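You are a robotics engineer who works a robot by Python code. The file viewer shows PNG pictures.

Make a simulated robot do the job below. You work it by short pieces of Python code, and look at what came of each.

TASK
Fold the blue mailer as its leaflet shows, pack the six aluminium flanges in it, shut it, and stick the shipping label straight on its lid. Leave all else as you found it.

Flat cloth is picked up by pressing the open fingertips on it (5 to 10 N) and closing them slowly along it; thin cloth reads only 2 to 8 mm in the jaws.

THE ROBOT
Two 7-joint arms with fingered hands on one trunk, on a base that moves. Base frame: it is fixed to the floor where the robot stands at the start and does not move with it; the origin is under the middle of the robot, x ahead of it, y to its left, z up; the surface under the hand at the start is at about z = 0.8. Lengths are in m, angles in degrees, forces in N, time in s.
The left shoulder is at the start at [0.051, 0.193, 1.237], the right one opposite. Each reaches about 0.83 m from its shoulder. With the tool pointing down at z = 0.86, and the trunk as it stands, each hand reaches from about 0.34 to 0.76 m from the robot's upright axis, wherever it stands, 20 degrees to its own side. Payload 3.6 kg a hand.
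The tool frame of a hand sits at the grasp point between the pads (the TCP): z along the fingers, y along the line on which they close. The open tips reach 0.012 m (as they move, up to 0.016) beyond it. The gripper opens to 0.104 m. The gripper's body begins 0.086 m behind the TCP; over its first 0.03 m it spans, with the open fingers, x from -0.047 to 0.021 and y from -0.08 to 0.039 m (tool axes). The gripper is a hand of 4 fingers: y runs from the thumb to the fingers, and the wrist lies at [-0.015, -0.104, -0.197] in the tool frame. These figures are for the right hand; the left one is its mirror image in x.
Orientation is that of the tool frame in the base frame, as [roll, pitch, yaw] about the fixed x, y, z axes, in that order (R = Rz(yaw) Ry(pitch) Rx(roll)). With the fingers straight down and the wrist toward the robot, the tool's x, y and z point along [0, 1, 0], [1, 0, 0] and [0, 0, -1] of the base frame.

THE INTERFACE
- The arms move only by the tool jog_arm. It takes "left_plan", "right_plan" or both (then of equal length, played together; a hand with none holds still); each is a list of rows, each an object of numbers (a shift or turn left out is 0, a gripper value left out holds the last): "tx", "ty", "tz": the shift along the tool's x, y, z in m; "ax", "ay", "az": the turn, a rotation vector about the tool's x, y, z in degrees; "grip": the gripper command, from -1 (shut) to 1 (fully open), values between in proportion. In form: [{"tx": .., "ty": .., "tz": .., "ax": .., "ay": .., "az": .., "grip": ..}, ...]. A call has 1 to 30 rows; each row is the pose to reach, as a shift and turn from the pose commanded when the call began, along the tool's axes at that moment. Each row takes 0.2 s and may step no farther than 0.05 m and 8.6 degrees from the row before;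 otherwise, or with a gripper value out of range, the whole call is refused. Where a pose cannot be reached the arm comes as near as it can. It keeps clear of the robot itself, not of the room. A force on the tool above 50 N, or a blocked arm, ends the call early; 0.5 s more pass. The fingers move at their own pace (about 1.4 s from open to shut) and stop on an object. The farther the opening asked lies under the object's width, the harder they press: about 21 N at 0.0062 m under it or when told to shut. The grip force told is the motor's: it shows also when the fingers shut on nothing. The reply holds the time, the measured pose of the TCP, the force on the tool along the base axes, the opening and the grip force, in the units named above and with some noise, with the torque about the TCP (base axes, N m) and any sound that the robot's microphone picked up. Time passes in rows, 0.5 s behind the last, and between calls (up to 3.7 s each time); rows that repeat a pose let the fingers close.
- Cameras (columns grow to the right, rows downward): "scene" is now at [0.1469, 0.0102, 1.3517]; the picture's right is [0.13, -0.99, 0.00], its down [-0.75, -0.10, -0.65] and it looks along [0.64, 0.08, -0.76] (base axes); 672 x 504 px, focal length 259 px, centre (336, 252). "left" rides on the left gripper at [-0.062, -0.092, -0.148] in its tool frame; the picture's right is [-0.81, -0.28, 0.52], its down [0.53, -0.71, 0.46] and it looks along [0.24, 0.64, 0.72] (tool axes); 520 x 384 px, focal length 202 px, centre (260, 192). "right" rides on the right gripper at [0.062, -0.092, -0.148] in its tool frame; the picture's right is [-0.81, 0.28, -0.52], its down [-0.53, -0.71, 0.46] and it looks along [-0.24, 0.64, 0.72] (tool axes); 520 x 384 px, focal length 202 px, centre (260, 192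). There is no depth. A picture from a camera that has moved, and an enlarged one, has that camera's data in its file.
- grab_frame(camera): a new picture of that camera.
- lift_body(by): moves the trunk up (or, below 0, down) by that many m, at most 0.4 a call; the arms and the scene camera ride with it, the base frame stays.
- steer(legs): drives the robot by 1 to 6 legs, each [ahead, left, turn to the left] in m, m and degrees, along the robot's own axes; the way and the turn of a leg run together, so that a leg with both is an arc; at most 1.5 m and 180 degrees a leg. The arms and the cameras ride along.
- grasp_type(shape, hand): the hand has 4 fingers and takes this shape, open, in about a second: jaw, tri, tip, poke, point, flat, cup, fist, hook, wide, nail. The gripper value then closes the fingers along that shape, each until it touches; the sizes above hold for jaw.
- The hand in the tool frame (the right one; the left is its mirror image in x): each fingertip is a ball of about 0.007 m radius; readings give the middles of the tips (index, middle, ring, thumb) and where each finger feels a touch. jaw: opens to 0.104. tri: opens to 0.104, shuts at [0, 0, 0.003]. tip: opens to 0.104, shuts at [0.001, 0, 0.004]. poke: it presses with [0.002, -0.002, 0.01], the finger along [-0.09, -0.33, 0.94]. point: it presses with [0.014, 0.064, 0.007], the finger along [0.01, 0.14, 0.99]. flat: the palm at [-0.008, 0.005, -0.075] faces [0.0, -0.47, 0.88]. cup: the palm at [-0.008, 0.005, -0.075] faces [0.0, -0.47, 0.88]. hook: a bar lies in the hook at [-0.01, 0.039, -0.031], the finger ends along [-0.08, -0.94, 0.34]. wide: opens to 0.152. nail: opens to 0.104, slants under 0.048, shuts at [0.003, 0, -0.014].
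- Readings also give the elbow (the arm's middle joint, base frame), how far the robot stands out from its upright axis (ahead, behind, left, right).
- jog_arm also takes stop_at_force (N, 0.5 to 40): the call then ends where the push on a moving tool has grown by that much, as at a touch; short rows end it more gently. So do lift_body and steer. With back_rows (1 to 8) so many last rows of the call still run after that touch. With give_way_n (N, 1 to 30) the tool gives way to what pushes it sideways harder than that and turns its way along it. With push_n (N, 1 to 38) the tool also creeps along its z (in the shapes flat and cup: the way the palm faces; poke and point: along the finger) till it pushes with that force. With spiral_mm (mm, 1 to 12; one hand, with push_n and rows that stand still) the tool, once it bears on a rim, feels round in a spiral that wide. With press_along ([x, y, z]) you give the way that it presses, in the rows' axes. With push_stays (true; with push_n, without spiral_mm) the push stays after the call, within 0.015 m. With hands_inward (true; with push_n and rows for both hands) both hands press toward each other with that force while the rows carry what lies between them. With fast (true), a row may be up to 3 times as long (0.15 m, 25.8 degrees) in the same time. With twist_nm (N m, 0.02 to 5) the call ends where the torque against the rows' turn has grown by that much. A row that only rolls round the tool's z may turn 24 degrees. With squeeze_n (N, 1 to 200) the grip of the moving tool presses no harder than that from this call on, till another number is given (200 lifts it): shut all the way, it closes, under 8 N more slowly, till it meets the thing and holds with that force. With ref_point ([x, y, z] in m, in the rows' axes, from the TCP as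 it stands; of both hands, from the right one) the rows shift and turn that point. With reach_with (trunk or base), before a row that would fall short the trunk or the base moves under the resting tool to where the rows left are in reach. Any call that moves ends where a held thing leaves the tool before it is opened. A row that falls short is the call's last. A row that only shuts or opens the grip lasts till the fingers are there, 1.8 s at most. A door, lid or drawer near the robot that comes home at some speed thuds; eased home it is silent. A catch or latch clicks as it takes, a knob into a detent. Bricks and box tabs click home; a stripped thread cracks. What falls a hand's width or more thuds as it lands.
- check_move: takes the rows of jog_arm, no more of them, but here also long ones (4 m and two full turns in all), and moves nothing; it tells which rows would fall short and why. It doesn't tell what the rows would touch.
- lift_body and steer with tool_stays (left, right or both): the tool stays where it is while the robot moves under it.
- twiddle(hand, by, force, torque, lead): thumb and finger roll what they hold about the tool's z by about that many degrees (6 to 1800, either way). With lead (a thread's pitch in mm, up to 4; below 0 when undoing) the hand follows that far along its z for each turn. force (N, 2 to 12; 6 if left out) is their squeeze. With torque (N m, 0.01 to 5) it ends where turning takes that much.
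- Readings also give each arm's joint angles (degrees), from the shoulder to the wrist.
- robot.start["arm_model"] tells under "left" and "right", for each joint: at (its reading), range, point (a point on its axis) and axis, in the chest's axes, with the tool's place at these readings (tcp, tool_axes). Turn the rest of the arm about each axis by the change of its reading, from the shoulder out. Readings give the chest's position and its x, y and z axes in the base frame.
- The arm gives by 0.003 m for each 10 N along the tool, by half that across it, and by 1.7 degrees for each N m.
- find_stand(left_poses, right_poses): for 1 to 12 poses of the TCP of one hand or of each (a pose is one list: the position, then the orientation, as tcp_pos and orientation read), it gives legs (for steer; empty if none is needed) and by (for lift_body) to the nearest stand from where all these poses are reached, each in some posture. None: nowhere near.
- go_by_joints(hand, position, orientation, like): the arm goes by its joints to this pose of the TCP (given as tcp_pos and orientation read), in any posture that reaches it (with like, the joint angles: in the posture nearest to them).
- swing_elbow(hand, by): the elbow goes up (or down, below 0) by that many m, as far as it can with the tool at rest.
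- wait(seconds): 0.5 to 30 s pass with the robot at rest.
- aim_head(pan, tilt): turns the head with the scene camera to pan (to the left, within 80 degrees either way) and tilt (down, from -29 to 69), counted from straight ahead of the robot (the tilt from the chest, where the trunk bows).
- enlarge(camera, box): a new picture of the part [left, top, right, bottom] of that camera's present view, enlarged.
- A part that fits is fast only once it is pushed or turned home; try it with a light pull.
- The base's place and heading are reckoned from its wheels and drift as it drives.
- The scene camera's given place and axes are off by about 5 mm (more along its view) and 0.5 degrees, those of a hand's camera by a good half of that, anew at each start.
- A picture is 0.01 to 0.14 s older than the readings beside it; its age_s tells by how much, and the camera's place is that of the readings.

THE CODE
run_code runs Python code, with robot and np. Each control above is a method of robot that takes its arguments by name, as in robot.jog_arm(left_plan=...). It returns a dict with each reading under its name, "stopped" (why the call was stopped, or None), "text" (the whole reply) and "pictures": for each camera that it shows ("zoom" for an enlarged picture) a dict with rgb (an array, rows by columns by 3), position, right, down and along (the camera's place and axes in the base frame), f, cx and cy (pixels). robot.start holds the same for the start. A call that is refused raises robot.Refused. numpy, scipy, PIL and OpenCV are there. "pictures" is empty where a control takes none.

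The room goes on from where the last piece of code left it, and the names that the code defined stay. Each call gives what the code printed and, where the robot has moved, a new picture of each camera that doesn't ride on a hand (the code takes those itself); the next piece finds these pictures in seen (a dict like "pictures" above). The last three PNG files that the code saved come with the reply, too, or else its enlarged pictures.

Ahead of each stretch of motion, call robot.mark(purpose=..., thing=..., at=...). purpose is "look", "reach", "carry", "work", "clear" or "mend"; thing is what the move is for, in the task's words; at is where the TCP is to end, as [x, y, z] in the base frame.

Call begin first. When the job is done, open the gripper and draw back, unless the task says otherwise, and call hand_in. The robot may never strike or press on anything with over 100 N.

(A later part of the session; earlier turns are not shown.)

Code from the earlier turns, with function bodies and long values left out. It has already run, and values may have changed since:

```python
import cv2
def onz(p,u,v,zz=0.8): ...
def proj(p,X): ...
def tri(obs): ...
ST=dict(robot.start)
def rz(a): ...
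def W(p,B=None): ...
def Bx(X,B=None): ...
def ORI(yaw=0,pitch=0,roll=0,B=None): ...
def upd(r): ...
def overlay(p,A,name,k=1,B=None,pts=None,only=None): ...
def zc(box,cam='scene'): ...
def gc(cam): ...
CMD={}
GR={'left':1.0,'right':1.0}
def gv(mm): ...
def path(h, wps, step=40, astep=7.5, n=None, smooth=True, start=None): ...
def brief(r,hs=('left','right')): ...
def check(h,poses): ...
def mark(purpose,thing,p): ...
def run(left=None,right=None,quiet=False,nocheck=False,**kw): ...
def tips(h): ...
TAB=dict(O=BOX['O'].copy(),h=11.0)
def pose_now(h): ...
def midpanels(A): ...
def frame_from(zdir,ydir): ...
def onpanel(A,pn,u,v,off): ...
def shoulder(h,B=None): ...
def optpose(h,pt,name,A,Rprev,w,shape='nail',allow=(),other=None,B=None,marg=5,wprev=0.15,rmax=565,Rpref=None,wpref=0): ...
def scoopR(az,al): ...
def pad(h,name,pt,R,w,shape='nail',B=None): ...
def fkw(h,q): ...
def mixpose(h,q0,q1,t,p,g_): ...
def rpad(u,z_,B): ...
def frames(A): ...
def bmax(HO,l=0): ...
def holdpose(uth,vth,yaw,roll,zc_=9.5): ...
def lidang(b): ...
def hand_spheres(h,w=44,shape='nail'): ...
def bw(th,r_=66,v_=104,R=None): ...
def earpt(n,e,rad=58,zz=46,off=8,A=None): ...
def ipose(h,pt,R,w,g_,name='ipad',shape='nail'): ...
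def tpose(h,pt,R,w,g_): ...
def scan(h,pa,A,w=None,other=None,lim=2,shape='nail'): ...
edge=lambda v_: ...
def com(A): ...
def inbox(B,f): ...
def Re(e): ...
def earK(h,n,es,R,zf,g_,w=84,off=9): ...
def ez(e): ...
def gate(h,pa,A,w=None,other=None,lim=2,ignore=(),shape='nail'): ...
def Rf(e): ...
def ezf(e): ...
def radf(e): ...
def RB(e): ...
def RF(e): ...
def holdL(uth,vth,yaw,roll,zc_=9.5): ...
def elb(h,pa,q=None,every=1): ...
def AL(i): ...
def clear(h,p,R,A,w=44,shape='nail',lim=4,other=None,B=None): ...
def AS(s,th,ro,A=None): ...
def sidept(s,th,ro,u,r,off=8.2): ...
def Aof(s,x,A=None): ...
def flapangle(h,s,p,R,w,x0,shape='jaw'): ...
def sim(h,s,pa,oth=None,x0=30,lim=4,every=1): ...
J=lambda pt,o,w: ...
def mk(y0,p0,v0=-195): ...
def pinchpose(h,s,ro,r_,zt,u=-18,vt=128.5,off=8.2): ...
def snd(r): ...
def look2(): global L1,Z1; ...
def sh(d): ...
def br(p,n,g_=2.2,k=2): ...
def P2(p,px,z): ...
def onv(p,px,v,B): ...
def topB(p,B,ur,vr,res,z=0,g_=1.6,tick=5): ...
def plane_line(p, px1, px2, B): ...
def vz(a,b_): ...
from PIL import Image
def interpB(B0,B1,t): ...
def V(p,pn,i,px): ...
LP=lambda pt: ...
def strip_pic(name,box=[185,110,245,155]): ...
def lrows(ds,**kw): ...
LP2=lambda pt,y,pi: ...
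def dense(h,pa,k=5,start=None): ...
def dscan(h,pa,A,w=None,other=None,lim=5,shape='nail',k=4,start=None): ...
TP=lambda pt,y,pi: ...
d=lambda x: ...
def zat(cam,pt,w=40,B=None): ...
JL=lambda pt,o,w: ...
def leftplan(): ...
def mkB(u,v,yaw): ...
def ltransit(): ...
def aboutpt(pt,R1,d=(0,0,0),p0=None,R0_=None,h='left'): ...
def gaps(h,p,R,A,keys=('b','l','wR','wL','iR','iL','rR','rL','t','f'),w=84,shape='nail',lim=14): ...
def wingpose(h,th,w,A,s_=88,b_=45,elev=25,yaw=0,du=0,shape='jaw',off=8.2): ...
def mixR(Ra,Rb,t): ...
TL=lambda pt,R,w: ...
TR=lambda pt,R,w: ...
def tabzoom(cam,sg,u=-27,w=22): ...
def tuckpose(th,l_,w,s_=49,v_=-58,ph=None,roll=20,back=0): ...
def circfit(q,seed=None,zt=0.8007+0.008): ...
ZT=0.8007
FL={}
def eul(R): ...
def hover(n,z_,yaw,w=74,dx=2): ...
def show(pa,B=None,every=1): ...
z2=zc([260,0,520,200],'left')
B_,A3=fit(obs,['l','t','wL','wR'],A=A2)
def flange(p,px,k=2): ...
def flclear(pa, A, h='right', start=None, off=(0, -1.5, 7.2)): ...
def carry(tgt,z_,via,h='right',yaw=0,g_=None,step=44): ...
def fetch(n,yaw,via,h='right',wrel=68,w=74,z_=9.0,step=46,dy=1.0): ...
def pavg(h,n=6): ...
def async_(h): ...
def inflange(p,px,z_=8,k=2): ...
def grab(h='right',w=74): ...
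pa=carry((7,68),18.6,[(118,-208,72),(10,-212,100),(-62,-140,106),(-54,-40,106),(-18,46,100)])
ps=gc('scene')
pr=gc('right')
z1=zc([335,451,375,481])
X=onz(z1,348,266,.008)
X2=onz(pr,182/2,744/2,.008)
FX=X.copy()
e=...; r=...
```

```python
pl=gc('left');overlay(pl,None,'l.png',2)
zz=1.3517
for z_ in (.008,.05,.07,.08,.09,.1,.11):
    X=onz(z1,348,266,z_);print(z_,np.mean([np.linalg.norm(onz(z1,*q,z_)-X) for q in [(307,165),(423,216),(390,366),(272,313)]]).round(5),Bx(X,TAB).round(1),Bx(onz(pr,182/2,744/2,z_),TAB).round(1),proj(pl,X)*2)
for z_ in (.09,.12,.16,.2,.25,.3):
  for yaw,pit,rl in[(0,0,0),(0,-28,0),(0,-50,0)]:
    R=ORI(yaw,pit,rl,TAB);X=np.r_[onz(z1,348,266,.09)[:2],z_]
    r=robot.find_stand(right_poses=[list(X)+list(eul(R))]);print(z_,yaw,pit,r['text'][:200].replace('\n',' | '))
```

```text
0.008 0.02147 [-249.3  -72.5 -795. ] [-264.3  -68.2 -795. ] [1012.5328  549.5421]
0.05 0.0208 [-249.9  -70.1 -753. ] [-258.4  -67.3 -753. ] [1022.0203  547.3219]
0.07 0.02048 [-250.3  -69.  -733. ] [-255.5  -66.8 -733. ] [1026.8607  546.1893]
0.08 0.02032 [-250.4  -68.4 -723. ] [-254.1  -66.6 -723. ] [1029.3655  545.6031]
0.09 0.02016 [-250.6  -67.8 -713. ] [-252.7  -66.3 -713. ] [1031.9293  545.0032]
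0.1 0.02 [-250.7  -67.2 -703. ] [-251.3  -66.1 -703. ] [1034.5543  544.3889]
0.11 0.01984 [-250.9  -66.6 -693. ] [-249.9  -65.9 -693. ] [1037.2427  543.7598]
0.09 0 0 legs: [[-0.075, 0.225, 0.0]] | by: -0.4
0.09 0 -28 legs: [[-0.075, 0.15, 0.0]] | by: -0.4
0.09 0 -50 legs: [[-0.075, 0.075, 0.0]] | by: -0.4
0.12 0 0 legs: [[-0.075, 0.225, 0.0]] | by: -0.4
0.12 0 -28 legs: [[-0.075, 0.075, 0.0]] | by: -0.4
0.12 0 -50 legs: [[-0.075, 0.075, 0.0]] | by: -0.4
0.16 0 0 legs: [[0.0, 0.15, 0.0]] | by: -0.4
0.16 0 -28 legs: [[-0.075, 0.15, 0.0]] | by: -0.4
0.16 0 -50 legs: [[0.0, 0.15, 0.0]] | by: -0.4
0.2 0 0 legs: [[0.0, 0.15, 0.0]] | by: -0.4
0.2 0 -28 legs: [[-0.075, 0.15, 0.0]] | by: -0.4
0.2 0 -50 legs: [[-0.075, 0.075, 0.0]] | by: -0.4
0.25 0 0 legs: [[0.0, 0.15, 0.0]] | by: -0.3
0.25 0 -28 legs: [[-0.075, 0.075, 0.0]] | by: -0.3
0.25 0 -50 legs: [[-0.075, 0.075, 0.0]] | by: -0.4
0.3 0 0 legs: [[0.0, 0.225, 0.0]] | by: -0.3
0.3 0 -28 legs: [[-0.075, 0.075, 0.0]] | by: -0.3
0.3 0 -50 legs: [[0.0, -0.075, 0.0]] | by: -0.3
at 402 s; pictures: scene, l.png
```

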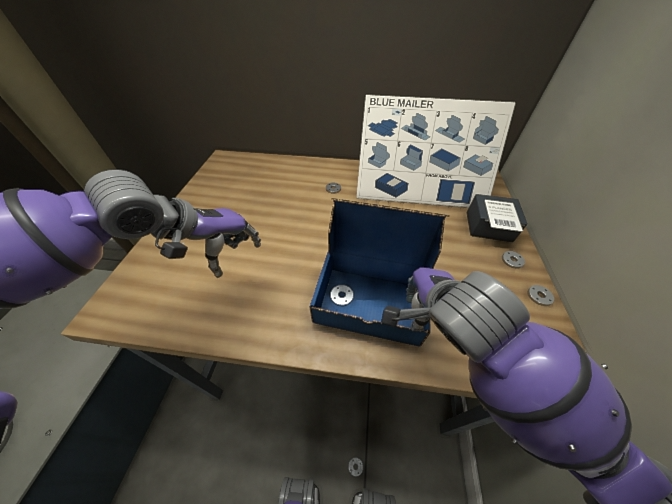

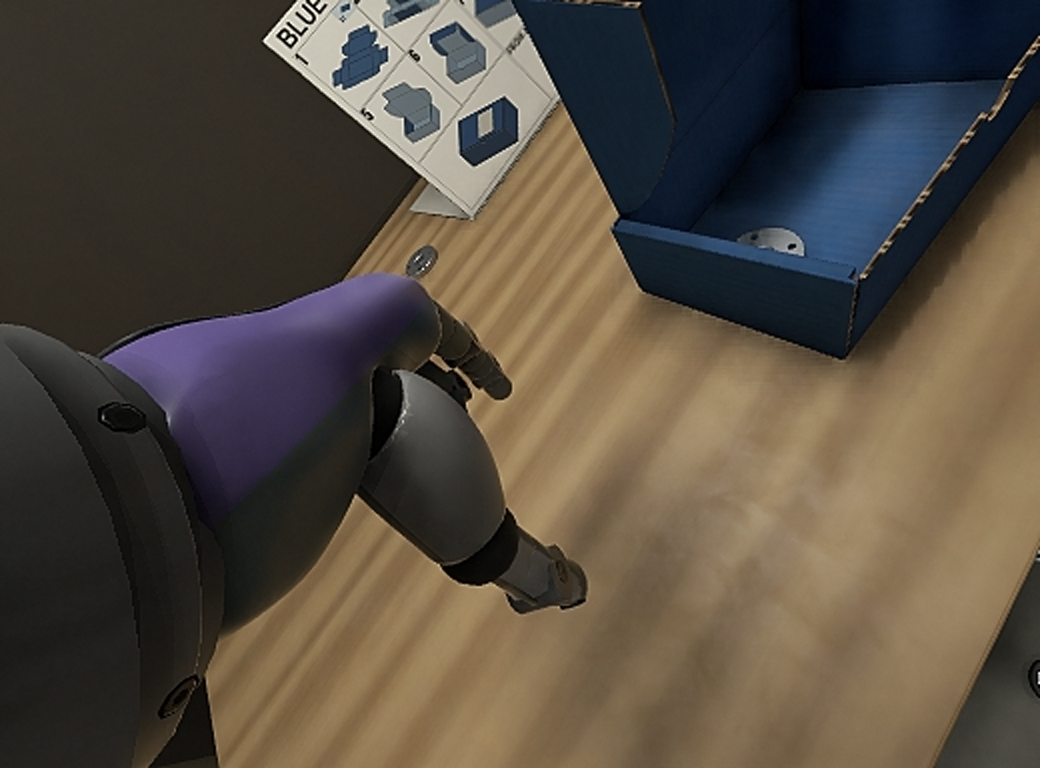

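```python
import linecache
src={}
for i in range(1,260):
    L=linecache.getlines(f'code{i}')
    if L: src[i]=''.join(L)
print(len(src))
import re
for i,s in src.items():
    if 'def hand_spheres' in s or 'G84' in s and 'def G84' in s or 'NT' in s and 'NT=' in s: print('-----',i);print(s[:3500])
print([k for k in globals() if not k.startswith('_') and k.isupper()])
```

```text
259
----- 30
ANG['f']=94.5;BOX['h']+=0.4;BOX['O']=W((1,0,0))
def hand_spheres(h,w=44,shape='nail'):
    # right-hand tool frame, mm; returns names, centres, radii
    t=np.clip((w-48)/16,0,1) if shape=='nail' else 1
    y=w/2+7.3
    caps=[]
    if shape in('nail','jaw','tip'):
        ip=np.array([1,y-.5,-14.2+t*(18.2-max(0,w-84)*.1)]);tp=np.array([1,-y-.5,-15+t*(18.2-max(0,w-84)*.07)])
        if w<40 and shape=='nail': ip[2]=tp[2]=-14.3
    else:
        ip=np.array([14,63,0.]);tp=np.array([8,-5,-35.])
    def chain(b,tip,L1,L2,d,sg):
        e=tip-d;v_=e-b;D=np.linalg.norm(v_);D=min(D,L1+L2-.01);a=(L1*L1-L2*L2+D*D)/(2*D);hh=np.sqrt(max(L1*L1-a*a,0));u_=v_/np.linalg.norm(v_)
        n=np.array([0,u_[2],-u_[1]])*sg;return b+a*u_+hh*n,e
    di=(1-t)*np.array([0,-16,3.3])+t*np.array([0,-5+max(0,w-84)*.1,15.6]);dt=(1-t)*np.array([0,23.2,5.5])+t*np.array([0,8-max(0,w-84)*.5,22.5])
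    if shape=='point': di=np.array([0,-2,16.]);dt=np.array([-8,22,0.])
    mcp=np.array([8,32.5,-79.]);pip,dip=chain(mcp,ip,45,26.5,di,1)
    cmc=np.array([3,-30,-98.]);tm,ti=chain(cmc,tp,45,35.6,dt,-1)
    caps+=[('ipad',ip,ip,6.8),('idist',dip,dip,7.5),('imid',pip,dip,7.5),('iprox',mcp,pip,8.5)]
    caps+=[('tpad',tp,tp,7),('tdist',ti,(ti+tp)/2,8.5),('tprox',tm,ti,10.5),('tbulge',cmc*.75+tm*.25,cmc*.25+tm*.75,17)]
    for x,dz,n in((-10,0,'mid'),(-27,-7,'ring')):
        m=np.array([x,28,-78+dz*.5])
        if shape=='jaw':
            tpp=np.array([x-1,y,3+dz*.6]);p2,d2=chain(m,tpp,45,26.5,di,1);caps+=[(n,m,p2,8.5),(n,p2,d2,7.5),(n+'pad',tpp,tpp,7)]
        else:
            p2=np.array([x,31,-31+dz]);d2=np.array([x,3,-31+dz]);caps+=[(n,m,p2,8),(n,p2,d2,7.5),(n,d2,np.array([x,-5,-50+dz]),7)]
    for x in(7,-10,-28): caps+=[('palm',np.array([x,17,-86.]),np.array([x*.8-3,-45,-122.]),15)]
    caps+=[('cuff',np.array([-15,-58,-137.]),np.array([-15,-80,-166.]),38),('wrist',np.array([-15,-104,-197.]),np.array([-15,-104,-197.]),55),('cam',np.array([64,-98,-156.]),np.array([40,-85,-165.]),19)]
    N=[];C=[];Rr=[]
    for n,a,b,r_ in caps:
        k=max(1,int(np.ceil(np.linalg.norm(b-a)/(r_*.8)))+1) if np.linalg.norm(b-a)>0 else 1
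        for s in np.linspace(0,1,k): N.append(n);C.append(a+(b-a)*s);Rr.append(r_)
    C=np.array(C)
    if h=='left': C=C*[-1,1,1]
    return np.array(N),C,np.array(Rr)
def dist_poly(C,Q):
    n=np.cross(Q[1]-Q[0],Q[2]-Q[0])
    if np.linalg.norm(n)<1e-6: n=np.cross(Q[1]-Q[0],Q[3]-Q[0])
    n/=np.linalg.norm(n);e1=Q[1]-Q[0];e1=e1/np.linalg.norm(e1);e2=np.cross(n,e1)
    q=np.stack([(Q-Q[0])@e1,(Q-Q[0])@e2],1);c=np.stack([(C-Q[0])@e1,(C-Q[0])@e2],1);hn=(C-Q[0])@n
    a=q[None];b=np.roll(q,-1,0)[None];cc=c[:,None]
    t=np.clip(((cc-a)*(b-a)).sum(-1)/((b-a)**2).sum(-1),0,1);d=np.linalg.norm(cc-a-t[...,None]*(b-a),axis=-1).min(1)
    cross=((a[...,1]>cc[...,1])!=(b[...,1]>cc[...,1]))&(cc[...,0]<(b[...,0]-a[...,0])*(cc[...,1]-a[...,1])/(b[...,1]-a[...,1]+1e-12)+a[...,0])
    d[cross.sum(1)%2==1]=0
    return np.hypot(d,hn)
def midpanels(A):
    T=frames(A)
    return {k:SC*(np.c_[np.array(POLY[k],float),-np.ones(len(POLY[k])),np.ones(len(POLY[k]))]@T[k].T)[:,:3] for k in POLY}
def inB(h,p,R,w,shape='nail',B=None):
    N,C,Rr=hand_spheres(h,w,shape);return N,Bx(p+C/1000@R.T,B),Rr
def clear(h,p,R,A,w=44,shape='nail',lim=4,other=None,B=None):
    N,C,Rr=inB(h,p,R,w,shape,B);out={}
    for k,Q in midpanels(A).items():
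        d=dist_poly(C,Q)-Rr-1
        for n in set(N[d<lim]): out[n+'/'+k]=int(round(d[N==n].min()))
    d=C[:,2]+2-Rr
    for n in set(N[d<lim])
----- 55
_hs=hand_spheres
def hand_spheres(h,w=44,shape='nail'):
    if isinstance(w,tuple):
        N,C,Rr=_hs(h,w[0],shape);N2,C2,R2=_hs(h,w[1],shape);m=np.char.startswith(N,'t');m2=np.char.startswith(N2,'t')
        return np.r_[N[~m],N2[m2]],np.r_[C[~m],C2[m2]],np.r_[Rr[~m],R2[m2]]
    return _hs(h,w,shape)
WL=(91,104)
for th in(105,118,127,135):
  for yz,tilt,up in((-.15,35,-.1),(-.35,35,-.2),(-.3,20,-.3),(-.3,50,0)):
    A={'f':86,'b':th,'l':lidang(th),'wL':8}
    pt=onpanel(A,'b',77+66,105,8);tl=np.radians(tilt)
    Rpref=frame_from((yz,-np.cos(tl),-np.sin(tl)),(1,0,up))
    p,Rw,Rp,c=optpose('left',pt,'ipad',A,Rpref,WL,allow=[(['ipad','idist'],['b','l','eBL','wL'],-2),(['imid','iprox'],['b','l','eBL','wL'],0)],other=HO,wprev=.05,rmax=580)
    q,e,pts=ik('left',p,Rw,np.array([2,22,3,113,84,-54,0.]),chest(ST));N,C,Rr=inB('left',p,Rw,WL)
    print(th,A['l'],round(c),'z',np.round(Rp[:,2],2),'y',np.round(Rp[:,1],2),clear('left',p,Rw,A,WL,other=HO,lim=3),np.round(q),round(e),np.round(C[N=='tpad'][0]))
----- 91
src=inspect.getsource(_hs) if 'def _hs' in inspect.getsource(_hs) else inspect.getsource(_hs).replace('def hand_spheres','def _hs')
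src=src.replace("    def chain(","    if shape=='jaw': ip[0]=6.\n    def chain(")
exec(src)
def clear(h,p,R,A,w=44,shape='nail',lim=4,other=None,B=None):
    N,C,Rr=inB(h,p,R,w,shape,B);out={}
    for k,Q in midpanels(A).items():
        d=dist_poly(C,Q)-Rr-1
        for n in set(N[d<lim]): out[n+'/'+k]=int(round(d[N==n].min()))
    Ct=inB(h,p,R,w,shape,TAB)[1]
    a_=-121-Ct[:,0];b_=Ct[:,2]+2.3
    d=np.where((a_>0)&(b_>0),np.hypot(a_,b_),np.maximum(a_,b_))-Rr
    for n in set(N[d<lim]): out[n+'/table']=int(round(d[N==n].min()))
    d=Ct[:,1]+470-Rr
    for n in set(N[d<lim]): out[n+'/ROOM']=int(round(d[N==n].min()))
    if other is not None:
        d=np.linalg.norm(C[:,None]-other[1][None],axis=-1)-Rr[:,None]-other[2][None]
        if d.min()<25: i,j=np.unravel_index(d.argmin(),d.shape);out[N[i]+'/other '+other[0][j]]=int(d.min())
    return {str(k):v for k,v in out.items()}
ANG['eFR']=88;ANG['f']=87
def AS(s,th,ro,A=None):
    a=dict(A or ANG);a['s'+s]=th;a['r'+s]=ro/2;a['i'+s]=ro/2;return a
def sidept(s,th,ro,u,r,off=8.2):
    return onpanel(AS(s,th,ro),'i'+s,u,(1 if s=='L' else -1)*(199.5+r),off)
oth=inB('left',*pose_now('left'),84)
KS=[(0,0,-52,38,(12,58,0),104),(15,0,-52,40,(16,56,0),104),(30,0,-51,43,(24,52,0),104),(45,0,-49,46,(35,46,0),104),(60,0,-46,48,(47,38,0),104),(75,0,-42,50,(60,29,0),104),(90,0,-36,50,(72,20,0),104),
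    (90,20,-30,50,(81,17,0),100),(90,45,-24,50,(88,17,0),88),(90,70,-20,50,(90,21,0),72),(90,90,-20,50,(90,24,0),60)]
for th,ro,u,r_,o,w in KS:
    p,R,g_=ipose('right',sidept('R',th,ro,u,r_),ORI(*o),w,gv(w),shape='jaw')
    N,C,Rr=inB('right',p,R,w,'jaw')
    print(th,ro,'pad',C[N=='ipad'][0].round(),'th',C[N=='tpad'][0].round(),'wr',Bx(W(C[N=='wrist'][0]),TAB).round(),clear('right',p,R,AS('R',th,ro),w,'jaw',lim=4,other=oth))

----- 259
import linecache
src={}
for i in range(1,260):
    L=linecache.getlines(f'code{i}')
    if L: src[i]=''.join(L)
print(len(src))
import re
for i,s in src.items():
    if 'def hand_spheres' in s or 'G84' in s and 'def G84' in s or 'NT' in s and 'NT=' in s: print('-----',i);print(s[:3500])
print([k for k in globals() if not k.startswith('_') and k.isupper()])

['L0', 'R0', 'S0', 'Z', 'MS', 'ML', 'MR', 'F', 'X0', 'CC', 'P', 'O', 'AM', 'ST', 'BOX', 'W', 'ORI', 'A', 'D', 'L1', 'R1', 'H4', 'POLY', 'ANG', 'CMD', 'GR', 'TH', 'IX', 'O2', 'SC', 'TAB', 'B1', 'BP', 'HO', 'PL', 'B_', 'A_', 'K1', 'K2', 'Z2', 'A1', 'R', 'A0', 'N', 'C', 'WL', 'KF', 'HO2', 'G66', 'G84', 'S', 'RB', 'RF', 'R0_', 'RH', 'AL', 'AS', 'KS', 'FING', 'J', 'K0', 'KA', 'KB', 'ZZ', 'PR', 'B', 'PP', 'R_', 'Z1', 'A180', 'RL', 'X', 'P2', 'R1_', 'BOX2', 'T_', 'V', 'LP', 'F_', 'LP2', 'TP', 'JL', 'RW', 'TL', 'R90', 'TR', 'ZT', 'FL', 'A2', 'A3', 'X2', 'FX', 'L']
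at 402 s; pictures: none, as the robot has not moved
```

```python
print(inflange(pr,[(756,630),(779,645),(781,681),(762,686)]) if 0 else '')
z2=zc([355,305,405,355],'right');overlay(z2,None,'z2.png',1)
async_('right')
def gpose(n,yaw,z_=8.6,w=72,pit=-1.3,dy=1.5,B=None):
    B=B or TAB;R=ORI(yaw,pit,0,B);return (W((FL[n][0],FL[n][1],z_),B)+R[:,1]*dy/1000,R,gv(w))
g=gpose('F5',-40);print((g[1]@np.array([0,-.033,.003]))[2],(g[1]@np.array([0,.03,.004]))[2])
for yaw in(-25,-40,-55):
    g=gpose('F5',yaw)
    pa=path('right',[(W((-55,-150,104)),mixR(CMD['right'][1],g[1],.15),gv(50)),(g[0]+[0,0,.05],g[1],gv(74)),g],step=46)
    print(yaw,check('right',pa));elb('right',pa,every=3);elb('right',pa[-1:]);print(clear('right',*g[:2],A3,74,'jaw',10))
```

```text
-0.00225054582006631 -0.004679590444474234
-25 every row is in reach
[-289. -364.  177.] [-132. -155.  303.] 0.0 [ 32.  35. -33. 139.   8. -99.  51.]
[-352. -453.  250.] [-132. -271.  296.] 0.0 [ 15.  56. -12. 137.  23. -82.  55.]
[-394. -483.  304.] [-123. -384.  277.] 0.0 [ -6.  64.  10. 123.  33. -63.  53.]
[-394. -465.  271.] [-118. -403.  208.] 0.0 [ -1.  58.   1. 111.  26. -56.  53.]
[-398. -457.  259.] [-118. -403.  208.] 0.0 [ -0.  56.   3. 111.  25. -58.  50.]
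{'midpad/table': 0, 'tpad/table': 2, 'ringpad/table': 4, 'ipad/table': -1, 'ringpad/ROOM': -13, 'palm/ROOM': -10, 'ring/ROOM': -17, 'mid/ROOM': -1, 'midpad/ROOM': 3}
-40 every row is in reach
[-288. -362.  176.] [-132. -153.  303.] 0.0 [  32.   34.  -34.  139.    8. -100.   52.]
[-345. -446.  241.] [-130. -259.  296.] 0.0 [ 17.  54. -14. 137.  19. -87.  61.]
[-380. -481.  298.] [-116. -365.  277.] 0.0 [  0.  65.   4. 124.  27. -72.  67.]
[-380. -461.  263.] [-108. -379.  208.] 0.0 [  5.  58.  -5. 112.  19. -68.  70.]
[-376. -468.  272.] [-108. -379.  208.] 0.0 [  5.  60.  -7. 112.  19. -67.  73.]
{'midpad/table': 0, 'tpad/table': 2, 'ringpad/table': 4, 'ipad/table': -1, 'idist/ROOM': 4, 'ipad/ROOM': 8, 'imid/ROOM': 2, 'ringpad/ROOM': -19, 'palm/ROOM': -11, 'iprox/ROOM': 1, 'ring/ROOM': -25, 'mid/ROOM': -12, 'midpad/ROOM': -6}
-55 every row is in reach
[-287. -361.  175.] [-133. -152.  303.] 0.0 [  32.   34.  -34.  139.    7. -101.   53.]
[-338. -439.  233.] [-128. -251.  296.] 0.0 [ 19.  52. -17. 137.  17. -92.  66.]
[-366. -475.  284.] [-106. -347.  277.] 0.0 [  8.  62.  -3. 124.  23. -83.  77.]
[-362. -453.  249.] [ -91. -359.  208.] 0.0 [ 12.  55. -10. 112.  15. -80.  83.]
[-355. -464.  266.] [ -91. -359.  208.] 0.0 [ 13.  60. -15. 112.  17. -78.  88.]
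{'midpad/table': 0, 'tpad/table': 2, 'ringpad/table': 4, 'ipad/table': -1, 'idist/ROOM': -6, 'ipad/ROOM': -1, 'imid/ROOM': -8, 'ringpad/ROOM': -22, 'palm/ROOM': -9, 'iprox/ROOM': -9, 'ring/ROOM': -30, 'mid/ROOM': -19, 'midpad/ROOM': -12}
at 402 s; pictures: scene, z2.png
```

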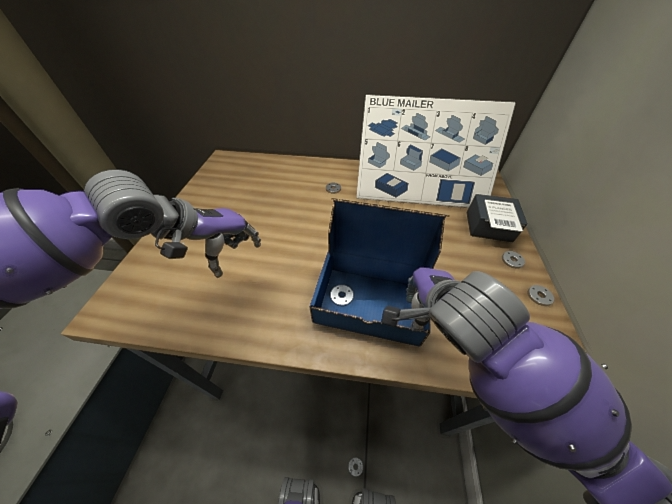

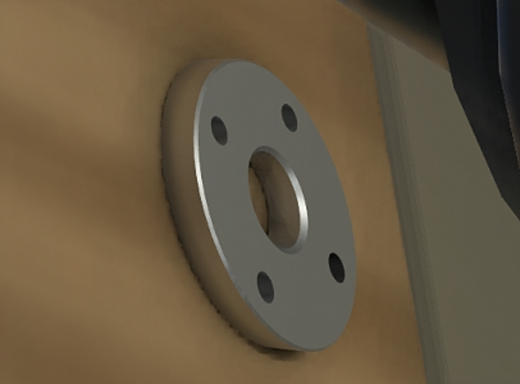

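```python
bx,by,bh=ST['robot x, y, heading'];RBf=dict(O=np.array([bx,by,0.]),h=bh)
for yaw in(0,25):
  print('yaw',yaw)
  for a in(.15,.2,.25,.3,.35,.4,.45,.5):
    out=[]
    for l in(-.45,-.35,-.28,-.2,-.12,-.05):
        X=W((a*1000,l*1000,88),RBf);r=robot.find_stand(right_poses=[list(X)+list(eul(ORI(yaw,1,0,RBf)))])
        out.append('%s/%s'%('--' if r.get('legs') is None else('OK' if len(r['legs'])==0 else 'mv'),r.get('by')))
    print(a,out)
for px in[(350,735),(200,1000),(445,795),(882,868),(735,800),(600,960),(635,965),(720,985),(790,992),(935,850),(950,1000)]:
    print(px,Bx(onz(ps,px[0]/2,px[1]/2,.08),TAB).round())
```

```text
yaw 0
0.15 ['mv/-0.4', 'mv/-0.4', 'mv/-0.4', 'mv/-0.4', 'mv/-0.4', 'mv/-0.4']
0.2 ['mv/-0.4', 'mv/-0.4', 'mv/-0.4', 'mv/-0.4', 'mv/-0.4', 'mv/-0.4']
0.25 ['mv/-0.4', 'mv/-0.4', 'OK/-0.4', 'mv/-0.4', 'mv/-0.4', 'mv/-0.4']
0.3 ['mv/-0.4', 'mv/-0.4', 'mv/-0.4', 'OK/-0.4', 'mv/-0.4', 'mv/-0.4']
0.35 ['mv/-0.4', 'mv/-0.4', 'mv/-0.4', 'OK/-0.4', 'mv/-0.4', 'mv/-0.4']
0.4 ['--/None', 'mv/-0.4', 'mv/-0.4', 'OK/-0.4', 'mv/-0.4', 'mv/-0.4']
0.45 ['--/None', 'mv/-0.4', 'mv/-0.4', 'mv/-0.4', 'mv/-0.4', 'mv/-0.4']
0.5 ['--/None', '--/None', 'mv/-0.4', 'mv/-0.4', 'mv/-0.4', 'mv/-0.4']
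yaw 25
0.15 ['mv/-0.4', 'mv/-0.4', 'mv/-0.4', 'mv/-0.4', 'mv/-0.4', 'mv/-0.4']
0.2 ['mv/-0.4', 'mv/-0.4', 'mv/-0.4', 'OK/-0.4', 'mv/-0.4', 'mv/-0.4']
0.25 ['mv/-0.4', 'mv/-0.4', 'mv/-0.4', 'OK/-0.4', 'mv/-0.4', 'mv/-0.4']
0.3 ['mv/-0.4', 'mv/-0.4', 'mv/-0.4', 'OK/-0.4', 'mv/-0.4', 'mv/-0.4']
0.35 ['--/None', 'mv/-0.4', 'mv/-0.4', 'OK/-0.4', 'OK/-0.4', 'mv/-0.4']
0.4 ['--/None', 'mv/-0.4', 'mv/-0.4', 'OK/-0.4', 'OK/-0.4', 'mv/-0.4']
0.45 ['--/None', '--/None', 'mv/-0.4', 'mv/-0.4', 'mv/-0.4', 'mv/-0.4']
0.5 ['--/None', '--/None', '--/None', 'mv/-0.4', 'mv/-0.4', 'mv/-0.4']
(350, 735) [  -6.  797. -723.]
(200, 1000) [-461.  824. -723.]
(445, 795) [ -95.  527. -723.]
(882, 868) [-103. -401. -723.]
(735, 800) [ -21. -100. -723.]
(600, 960) [-315.  132. -723.]
(635, 965) [-313.   67. -723.]
(720, 985) [-319.  -90. -723.]
(790, 992) [-312. -214. -723.]
(935, 850) [ -57. -512. -723.]
(950, 1000) [-284. -496. -723.]
at 402 s; pictures: scene
```

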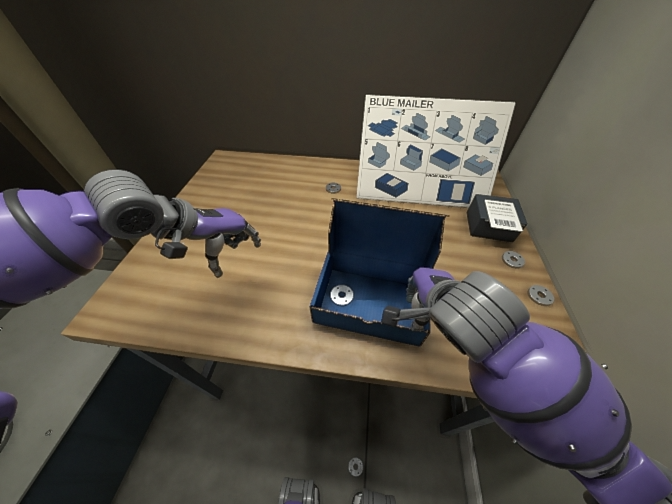

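```python
ps0=gc('scene');zref=zc([490,185,600,375])
mark('reach','aluminium flange',gpose('F5',-30)[0])
r=upd(robot.steer(legs=[[-0.02,0.09,0]]));brief(r);print(ST['robot x, y, heading'],ST['stands out'])
async_('left');async_('right')
ps=gc('scene');overlay(ps,A3,'s.png',2,pts=[W(FL[n],TAB) for n in('F3','F4','F5','F6')])
```

```text
> stops so far: 2, the hardest at 62 N
left B [-56.9 371.5 129.8] F [ 0.   0.  -0.6] w 0.0813 gf 0.1 err [-30.4  87.6  -0.9] 0.2 elb [-397.  565.  337.] {}
right B [-87.8   6.3 106.1] F [ 1.  -0.1  0.6] w 0.039 gf 0.0 err [-30.5  88.6   0.3] 0.1 elb [-311. -239.  163.] {}
[0.0398, 0.1864, 11.1] [0.505, 0.26, 0.555, 0.401]
at 404 s; pictures: scene, s.png
```

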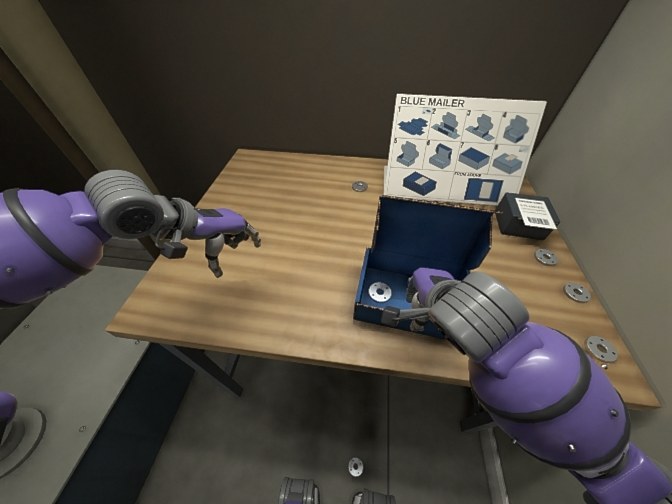

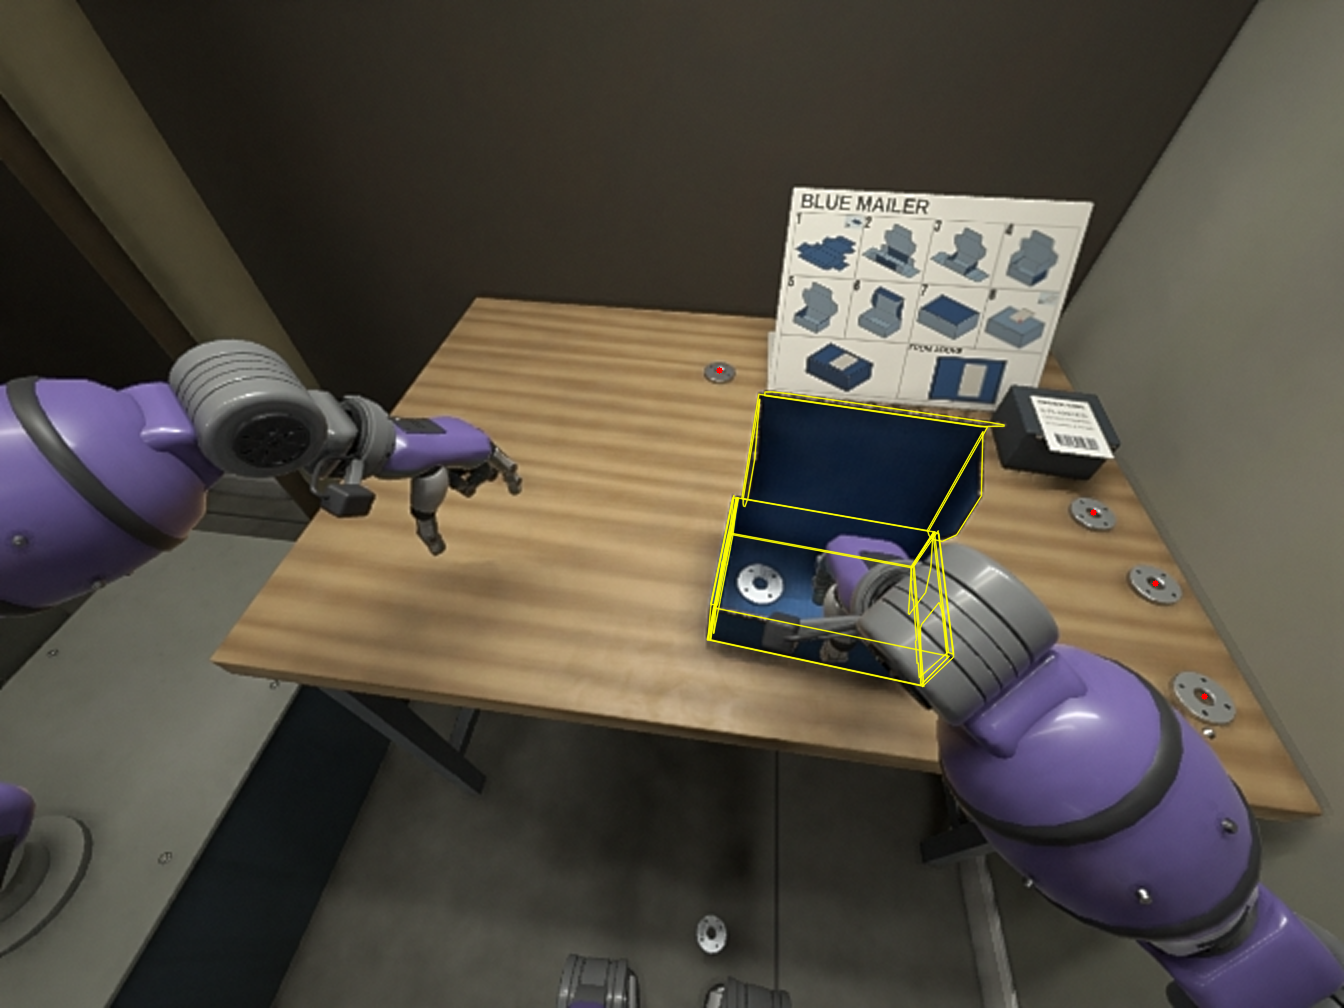

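```python
z1=zc([335,451,375,481]);overlay(z1,None,'z.png',1)
z2=zc([250,380,415,504]);im=(np.clip((z2['rgb']/255.)**.55,0,1)*255).astype(np.uint8);Image.fromarray(im).resize((1344,1008)).save('z2.png')
bx,by,bh=ST['robot x, y, heading'];RBf=dict(O=np.array([bx,by,0.]),h=bh)
X=onz(z1,348,266,.089);print(Bx(X,RBf))
def fs(h,p,R):
    r=robot.find_stand(**{h+'_poses':[list(p)+list(eul(R))]})
    return '--' if r.get('legs') is None else('OK%.1f'%r['by'] if len(r['legs'])==0 else '%d,%d'%(r['legs'][0][0]*1000,r['legs'][0][1]*1000))
for h in('right','left'):
  for yaw in(-150,-120,-90,-60,-30,0,30,60,90,120,150,180):
    print(h,yaw,[fs(h,X,ORI(yaw,pit,0,RBf)) for pit in(0,-25,-50,20)])
```

```text
[161.4153 -64.968   89.    ]
right -150 ['75,225', '-75,150', '-75,150', '--']
right -120 ['75,225', '-75,150', '-75,150', '--']
right -90 ['0,225', '-75,150', '-75,75', '--']
right -60 ['-75,225', '-75,150', '-75,75', '--']
right -30 ['-75,225', '-75,150', '0,150', '--']
right 0 ['-150,150', '-75,150', '-75,75', '--']
right 30 ['-75,150', '-75,150', '75,225', '--']
right 60 ['-75,150', '-75,150', '0,225', '--']
right 90 ['-75,150', '-75,150', '-75,225', '--']
right 120 ['-75,150', '0,225', '-75,225', '--']
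right 150 ['0,225', '0,225', '-75,225', '--']
right 180 ['75,225', '0,225', '-150,150', '--']
left -150 ['-75,-300', '-75,-300', '-75,150', '--']
left -120 ['-75,75', '-75,-300', '-75,75', '--']
left -90 ['-75,-300', '-75,-300', '-75,-300', '--']
left -60 ['-75,-225', '-75,-225', '-75,-300', '--']
left -30 ['-75,-300', '0,-300', '0,-300', '--']
left 0 ['-75,-300', '-75,-225', '0,-300', '--']
left 30 ['-75,-300', '-75,-225', '75,-300', '--']
left 60 ['-75,-300', '0,-300', '-75,-225', '--']
left 90 ['-75,-300', '0,-300', '-75,-225', '--']
left 120 ['-75,-300', '0,-300', '0,-300', '--']
left 150 ['0,-300', '0,-300', '-75,-300', '--']
left 180 ['-75,-300', '-75,-300', '-75,-300', '--']
at 404 s; pictures: scene, z.png, z2.png
```

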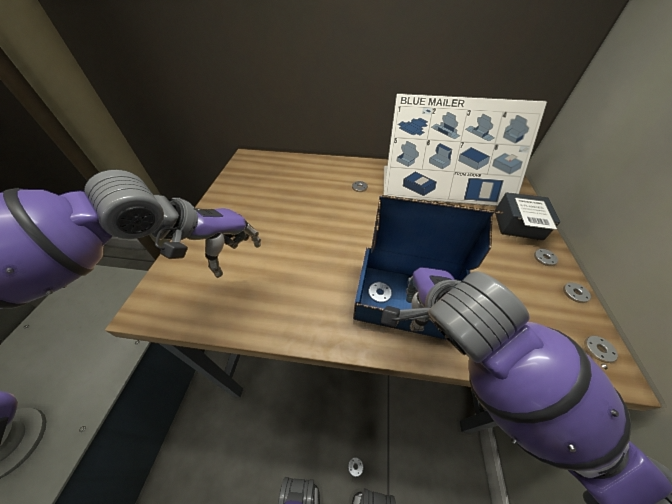

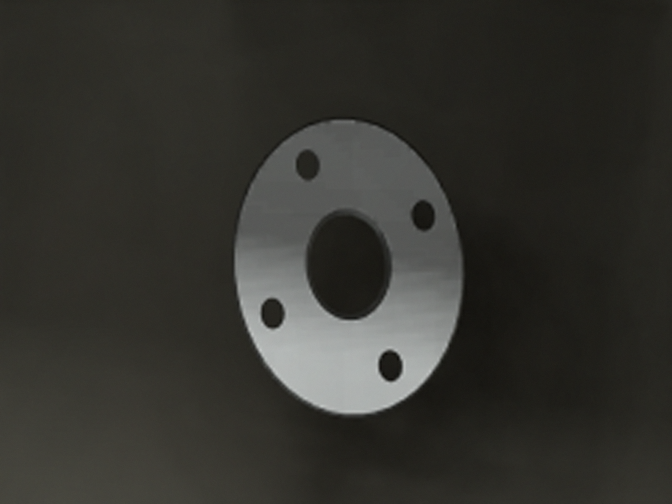

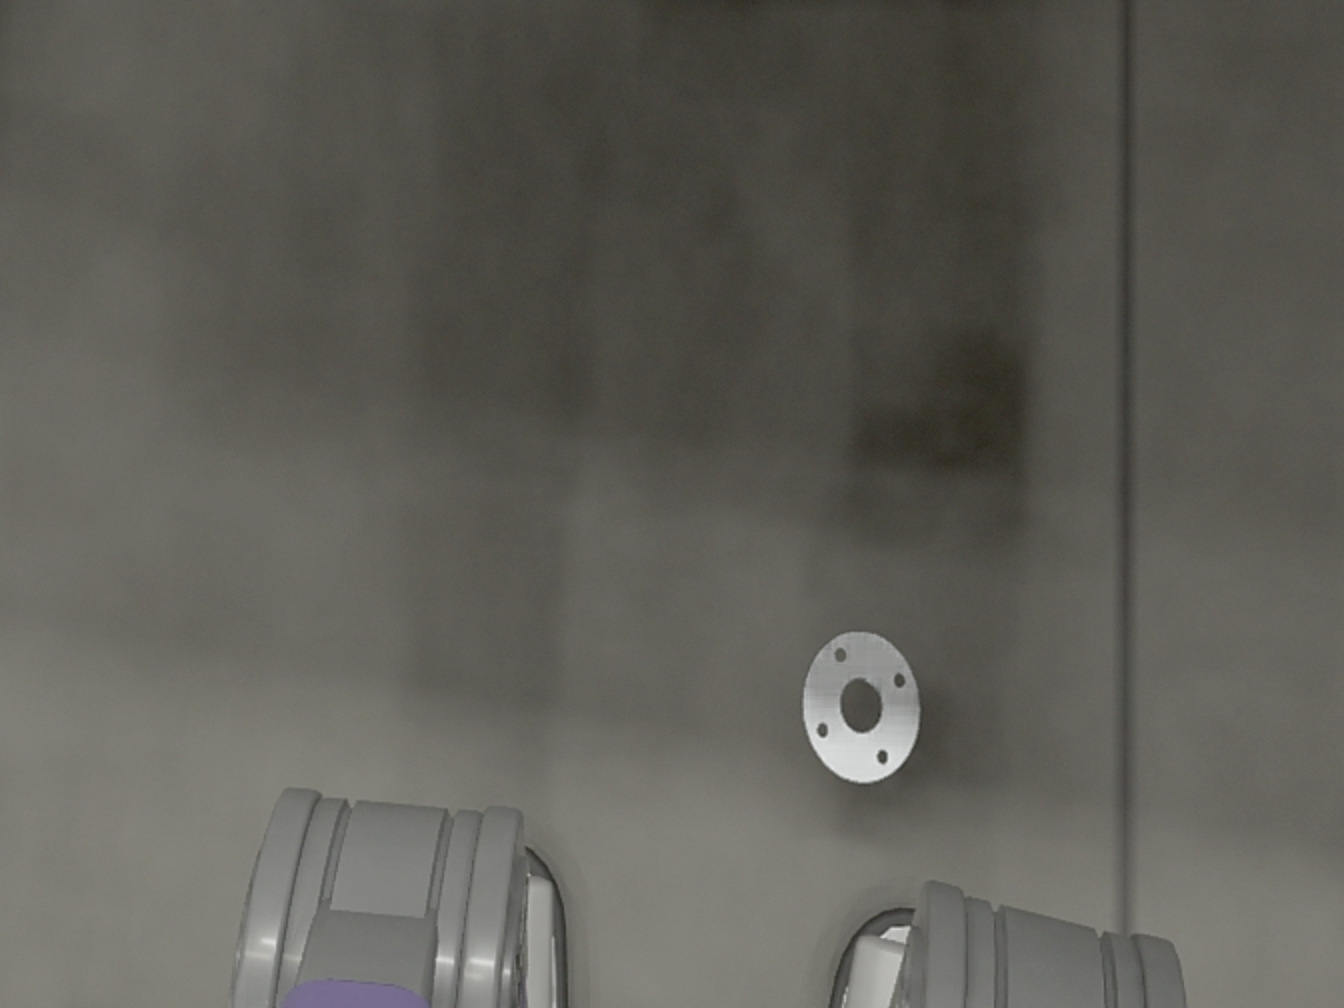

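```python
def findholes(p,cTAB,zz=None,B=None,r0=20.2):
    # finds a flange's centre on the plane of its top by matching its four bolt holes and its bore
    B=B or TAB;zz=ZT+.008 if zz is None else zz
    g=np.arange(-40,40.01,.25);U,V_=np.meshgrid(g,g,indexing='ij')
    P=np.stack([U+cTAB[0],V_+cTAB[1],np.zeros_like(U)],-1)/1000@rz(B['h']).T+B['O'];P[...,2]=zz
    uv=proj(p,P.reshape(-1,3)).reshape(*U.shape,2)-.5
    im=cv2.remap(p['rgb'],uv[...,0].astype(np.float32),uv[...,1].astype(np.float32),cv2.INTER_CUBIC)
    gr=im[...,2].astype(np.float32);d=cv2.GaussianBlur(gr,(0,0),16)-cv2.GaussianBlur(gr,(0,0),5)
    best=None
    for a in np.arange(0,90,1.5):
        s=0
        for k in range(4):
            t=np.radians(a+90*k);M=np.float32([[1,0,-r0*np.sin(t)*4],[0,1,-r0*np.cos(t)*4]])
            s=s+np.minimum(cv2.warpAffine(d,M,d.shape[::-1]),np.percentile(d,99.5))
        s[:110]=s[-110:]=-1e9;s[:,:110]=s[:,-110:]=-1e9
        i,j=np.unravel_index(s.argmax(),s.shape)
        if best is None or s[i,j]>best[0]: best=(s[i,j],g[i],g[j],a)
    c=np.array([cTAB[0]+best[1],cTAB[1]+best[2],5.7]);im=np.ascontiguousarray(im)
    for k in range(4):
        t=np.radians(best[3]+90*k);cv2.circle(im,(int((best[2]+40+r0*np.sin(t))*4),int((best[1]+40+r0*np.cos(t))*4)),10,(255,0,0),1)
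    cv2.circle(im,(int((best[2]+40)*4),int((best[1]+40)*4)),108,(255,255,0),1)
    return c,im[::-1,::-1]
ims=[]
for n in('F3','F4','F5','F6'):
    q=zat('scene',FL[n],60,TAB);c,im=findholes(q,FL[n]);print(n,c,(c-FL[n]).round(1));ims.append(im);FL[n]=c
Image.fromarray(np.hstack(ims)).save('z.png')
def gpose(n,yaw,z_=8.8,w=72,pit=1.3,dy=2.0,B=None):
    B=B or TAB;R=ORI(yaw,pit,0,B);return (W((FL[n][0],FL[n][1],z_),B)+R[:,1]*dy/1000,R,gv(w))
g=gpose('F5',-22);R0_=CMD['right'][1]
pa=path('right',[(W((-72,-150,104)),mixR(R0_,g[1],.2),gv(55)),(g[0]+rz(TAB['h'])@[-.005,.05,.075],mixR(R0_,g[1],.9),gv(72)),(g[0]+[0,0,.045],g[1],gv(76))],step=46)
print(check('right',pa));elb('right',pa,every=2);dscan('right',pa,A3,shape='jaw',lim=12)
```

```text
F3 [ 224.4785 -411.7991    5.7   ] [ 0.  -0.2  0. ]
F4 [ 117.0992 -444.4992    5.7   ] [-0.2 -0.5  0. ]
F5 [ -22.6889 -430.9409    5.7   ] [0. 0. 0.]
F6 [475.1095 113.8485   5.7   ] [-1.  0.  0.]
every row is in reach
[-311. -278.  180.] [-151.  -70.  302.] 0.0 [ 31.  36. -33. 139.   9. -98.  50.]
[-355. -344.  229.] [-153. -150.  301.] 0.0 [ 20.  51. -18. 139.  21. -85.  51.]
[-393. -383.  285.] [-150. -227.  299.] 0.0 [  5.  62.  -0. 133.  30. -71.  51.]
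[-416. -391.  304.] [-141. -302.  290.] 0.0 [ -7.  64.  15. 123.  36. -61.  45.]
[-418. -392.  307.] [-131. -372.  274.] 0.0 [ -8.  64.  19. 109.  42. -54.  38.]
right 10 rows {'ring/ROOM': (-15, 9.0), 'ringpad/ROOM': (-12, 9.0), 'palm/ROOM': (-8, 9.0), 'mid/ROOM': (1, 9.0), 'cuff/ROOM': (9, 9.0), 'wrist/ROOM': (10, 9.0), 'midpad/ROOM': (4, 9.0)}
at 404 s; pictures: scene, z.png
```

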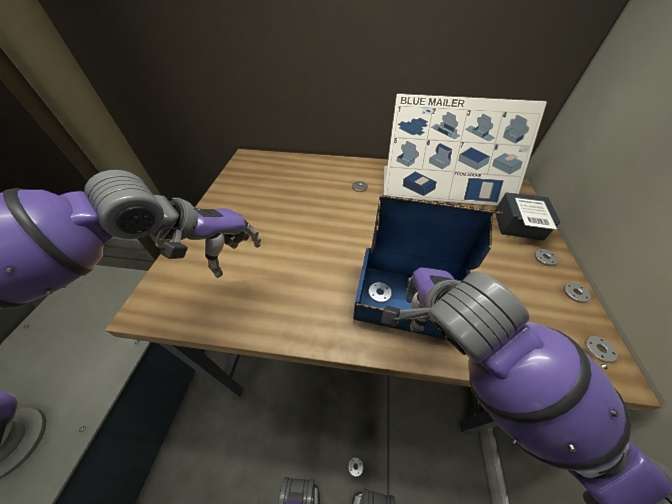

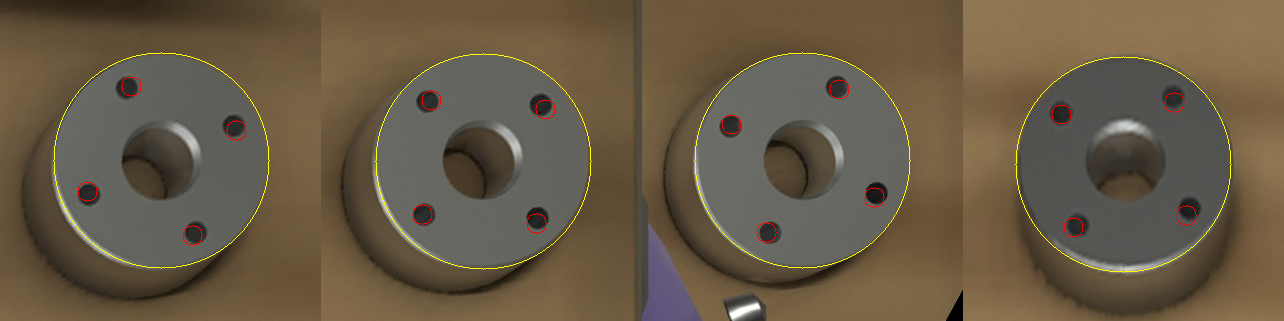

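```python
pa2=pa+[(g[0]+[0,0,.022],g[1],gv(75)),(g[0]+[0,0,.006],g[1],gv(72)),g]
mark('reach','aluminium flange',g[0])
r=run(right=pa2,squeeze_n=5);print(ST['stands out']);async_('right');print(Bx(CMD['right'][0],TAB),Bx(g[0],TAB),[Bx(t,TAB).round(1) for t in tips('right')])
q=zat('right',FL['F5'],110,TAB);overlay(q,None,'r.png',2)
c,im=findholes(q,FL['F5']);print(c);Image.fromarray(im).save('z.png')
```

```text
> right joints allow a turn about the tool's z of: [160.0, -20.0]
  > stops so far: 2, the hardest at 62 N
right B [ -25.3 -399.8    8.9] F [-0.9  0.5 -1.1] w 0.073 gf 0.1 err [-2.3  1.2  0.1] 0.2 elb [-414. -381.  274.] {}
[0.505, 0.26, 0.555, 0.572]
[ -22.9895 -432.167    11.6248] [ -20.835  -431.69      8.8454] [array([  19.9, -438.3,    5.3]), array([  12.6, -455.5,    8.1]), array([ -40.7, -450.1,   64.3]), array([ -63.7, -413.9,    3.8])]
[ -24.6889 -430.9409    5.7   ]
at 407 s; pictures: scene, r.png, z.png
```

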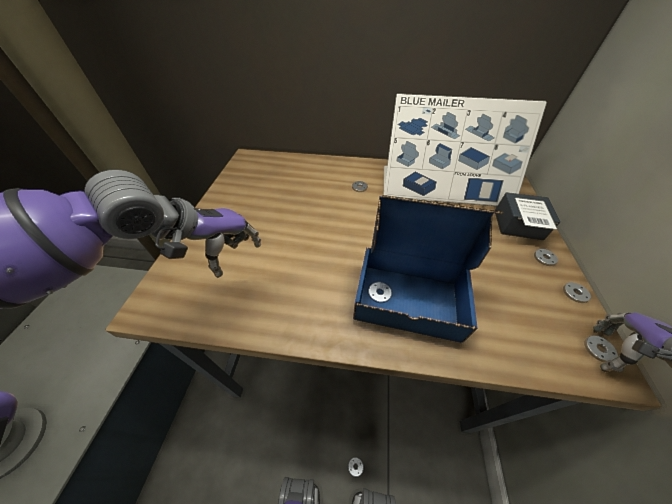

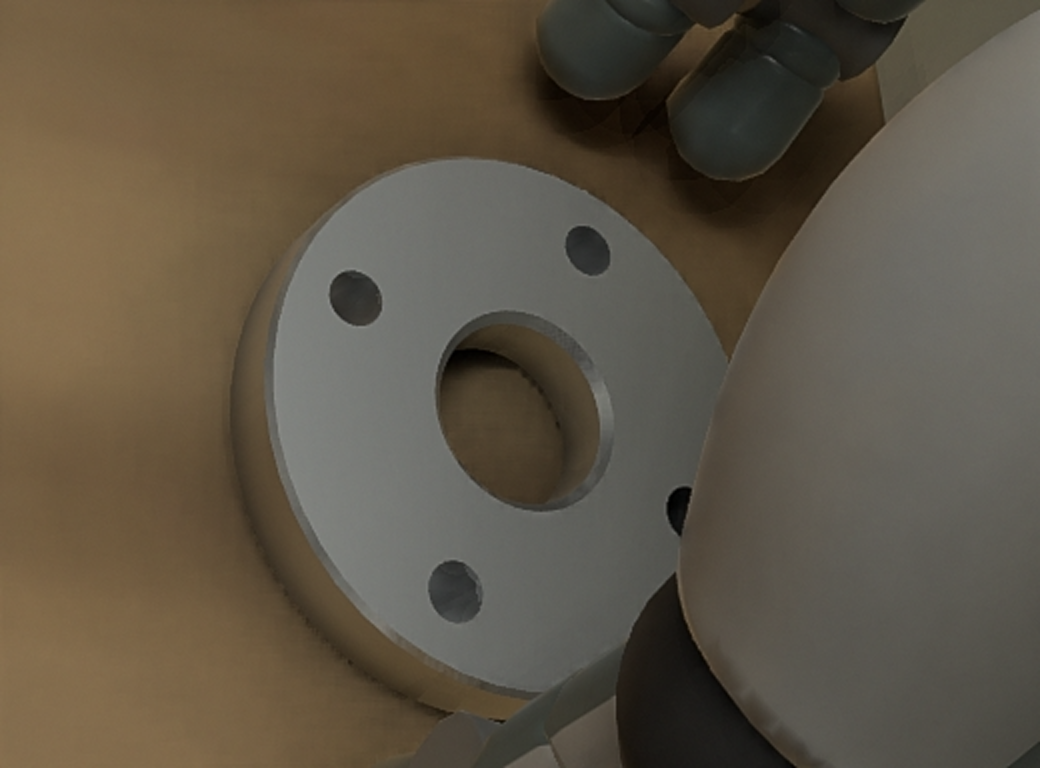

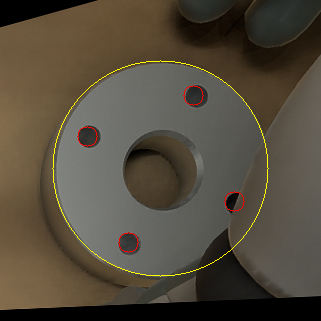

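```python
print(ST['right_fingertips'])
p,R=CMD['right']
r=run(right=[(p,R,GR['right'])]*4,push_n=5,squeeze_n=5)
print(ST['right_fingertips'],Bx(pose_now('right')[0],TAB),[Bx(t,TAB).round(1) for t in tips('right')],r['t'])
```

```text
[[0.0086, 0.0427, 0.0046], [-0.0101, 0.0425, 0.0017], [-0.0249, -0.0077, -0.0557], [-0.0001, -0.044, 0.0041]]
  > right joints allow a turn about the tool's z of: [160.0, -20.0]
  > stops so far: 2, the hardest at 62 N
right B [ -26.1 -401.    10.3] F [-0.1 -0.6  5.4] w 0.0732 gf 0.1 err [-0.  -0.1  1.6] 0.0 elb [-413. -381.  275.] {'mean force': [0.18, 0.01, 3.27], 'touch': [None, None, None, [0.003, -0.0502, 0.011]]}
[[0.0086, 0.0427, 0.0046], [-0.0097, 0.0432, 0.0038], [-0.0249, -0.0077, -0.0557], [-0.0006, -0.0451, 0.003]] [ -20.2063 -431.4668    8.6663] [array([  19. , -439.4,    6.6]), array([  12.5, -456.5,    7.4]), array([ -41.5, -451.1,   65.8]), array([ -65.9, -414.9,    6.4])] 407.7
at 408 s; pictures: scene
```

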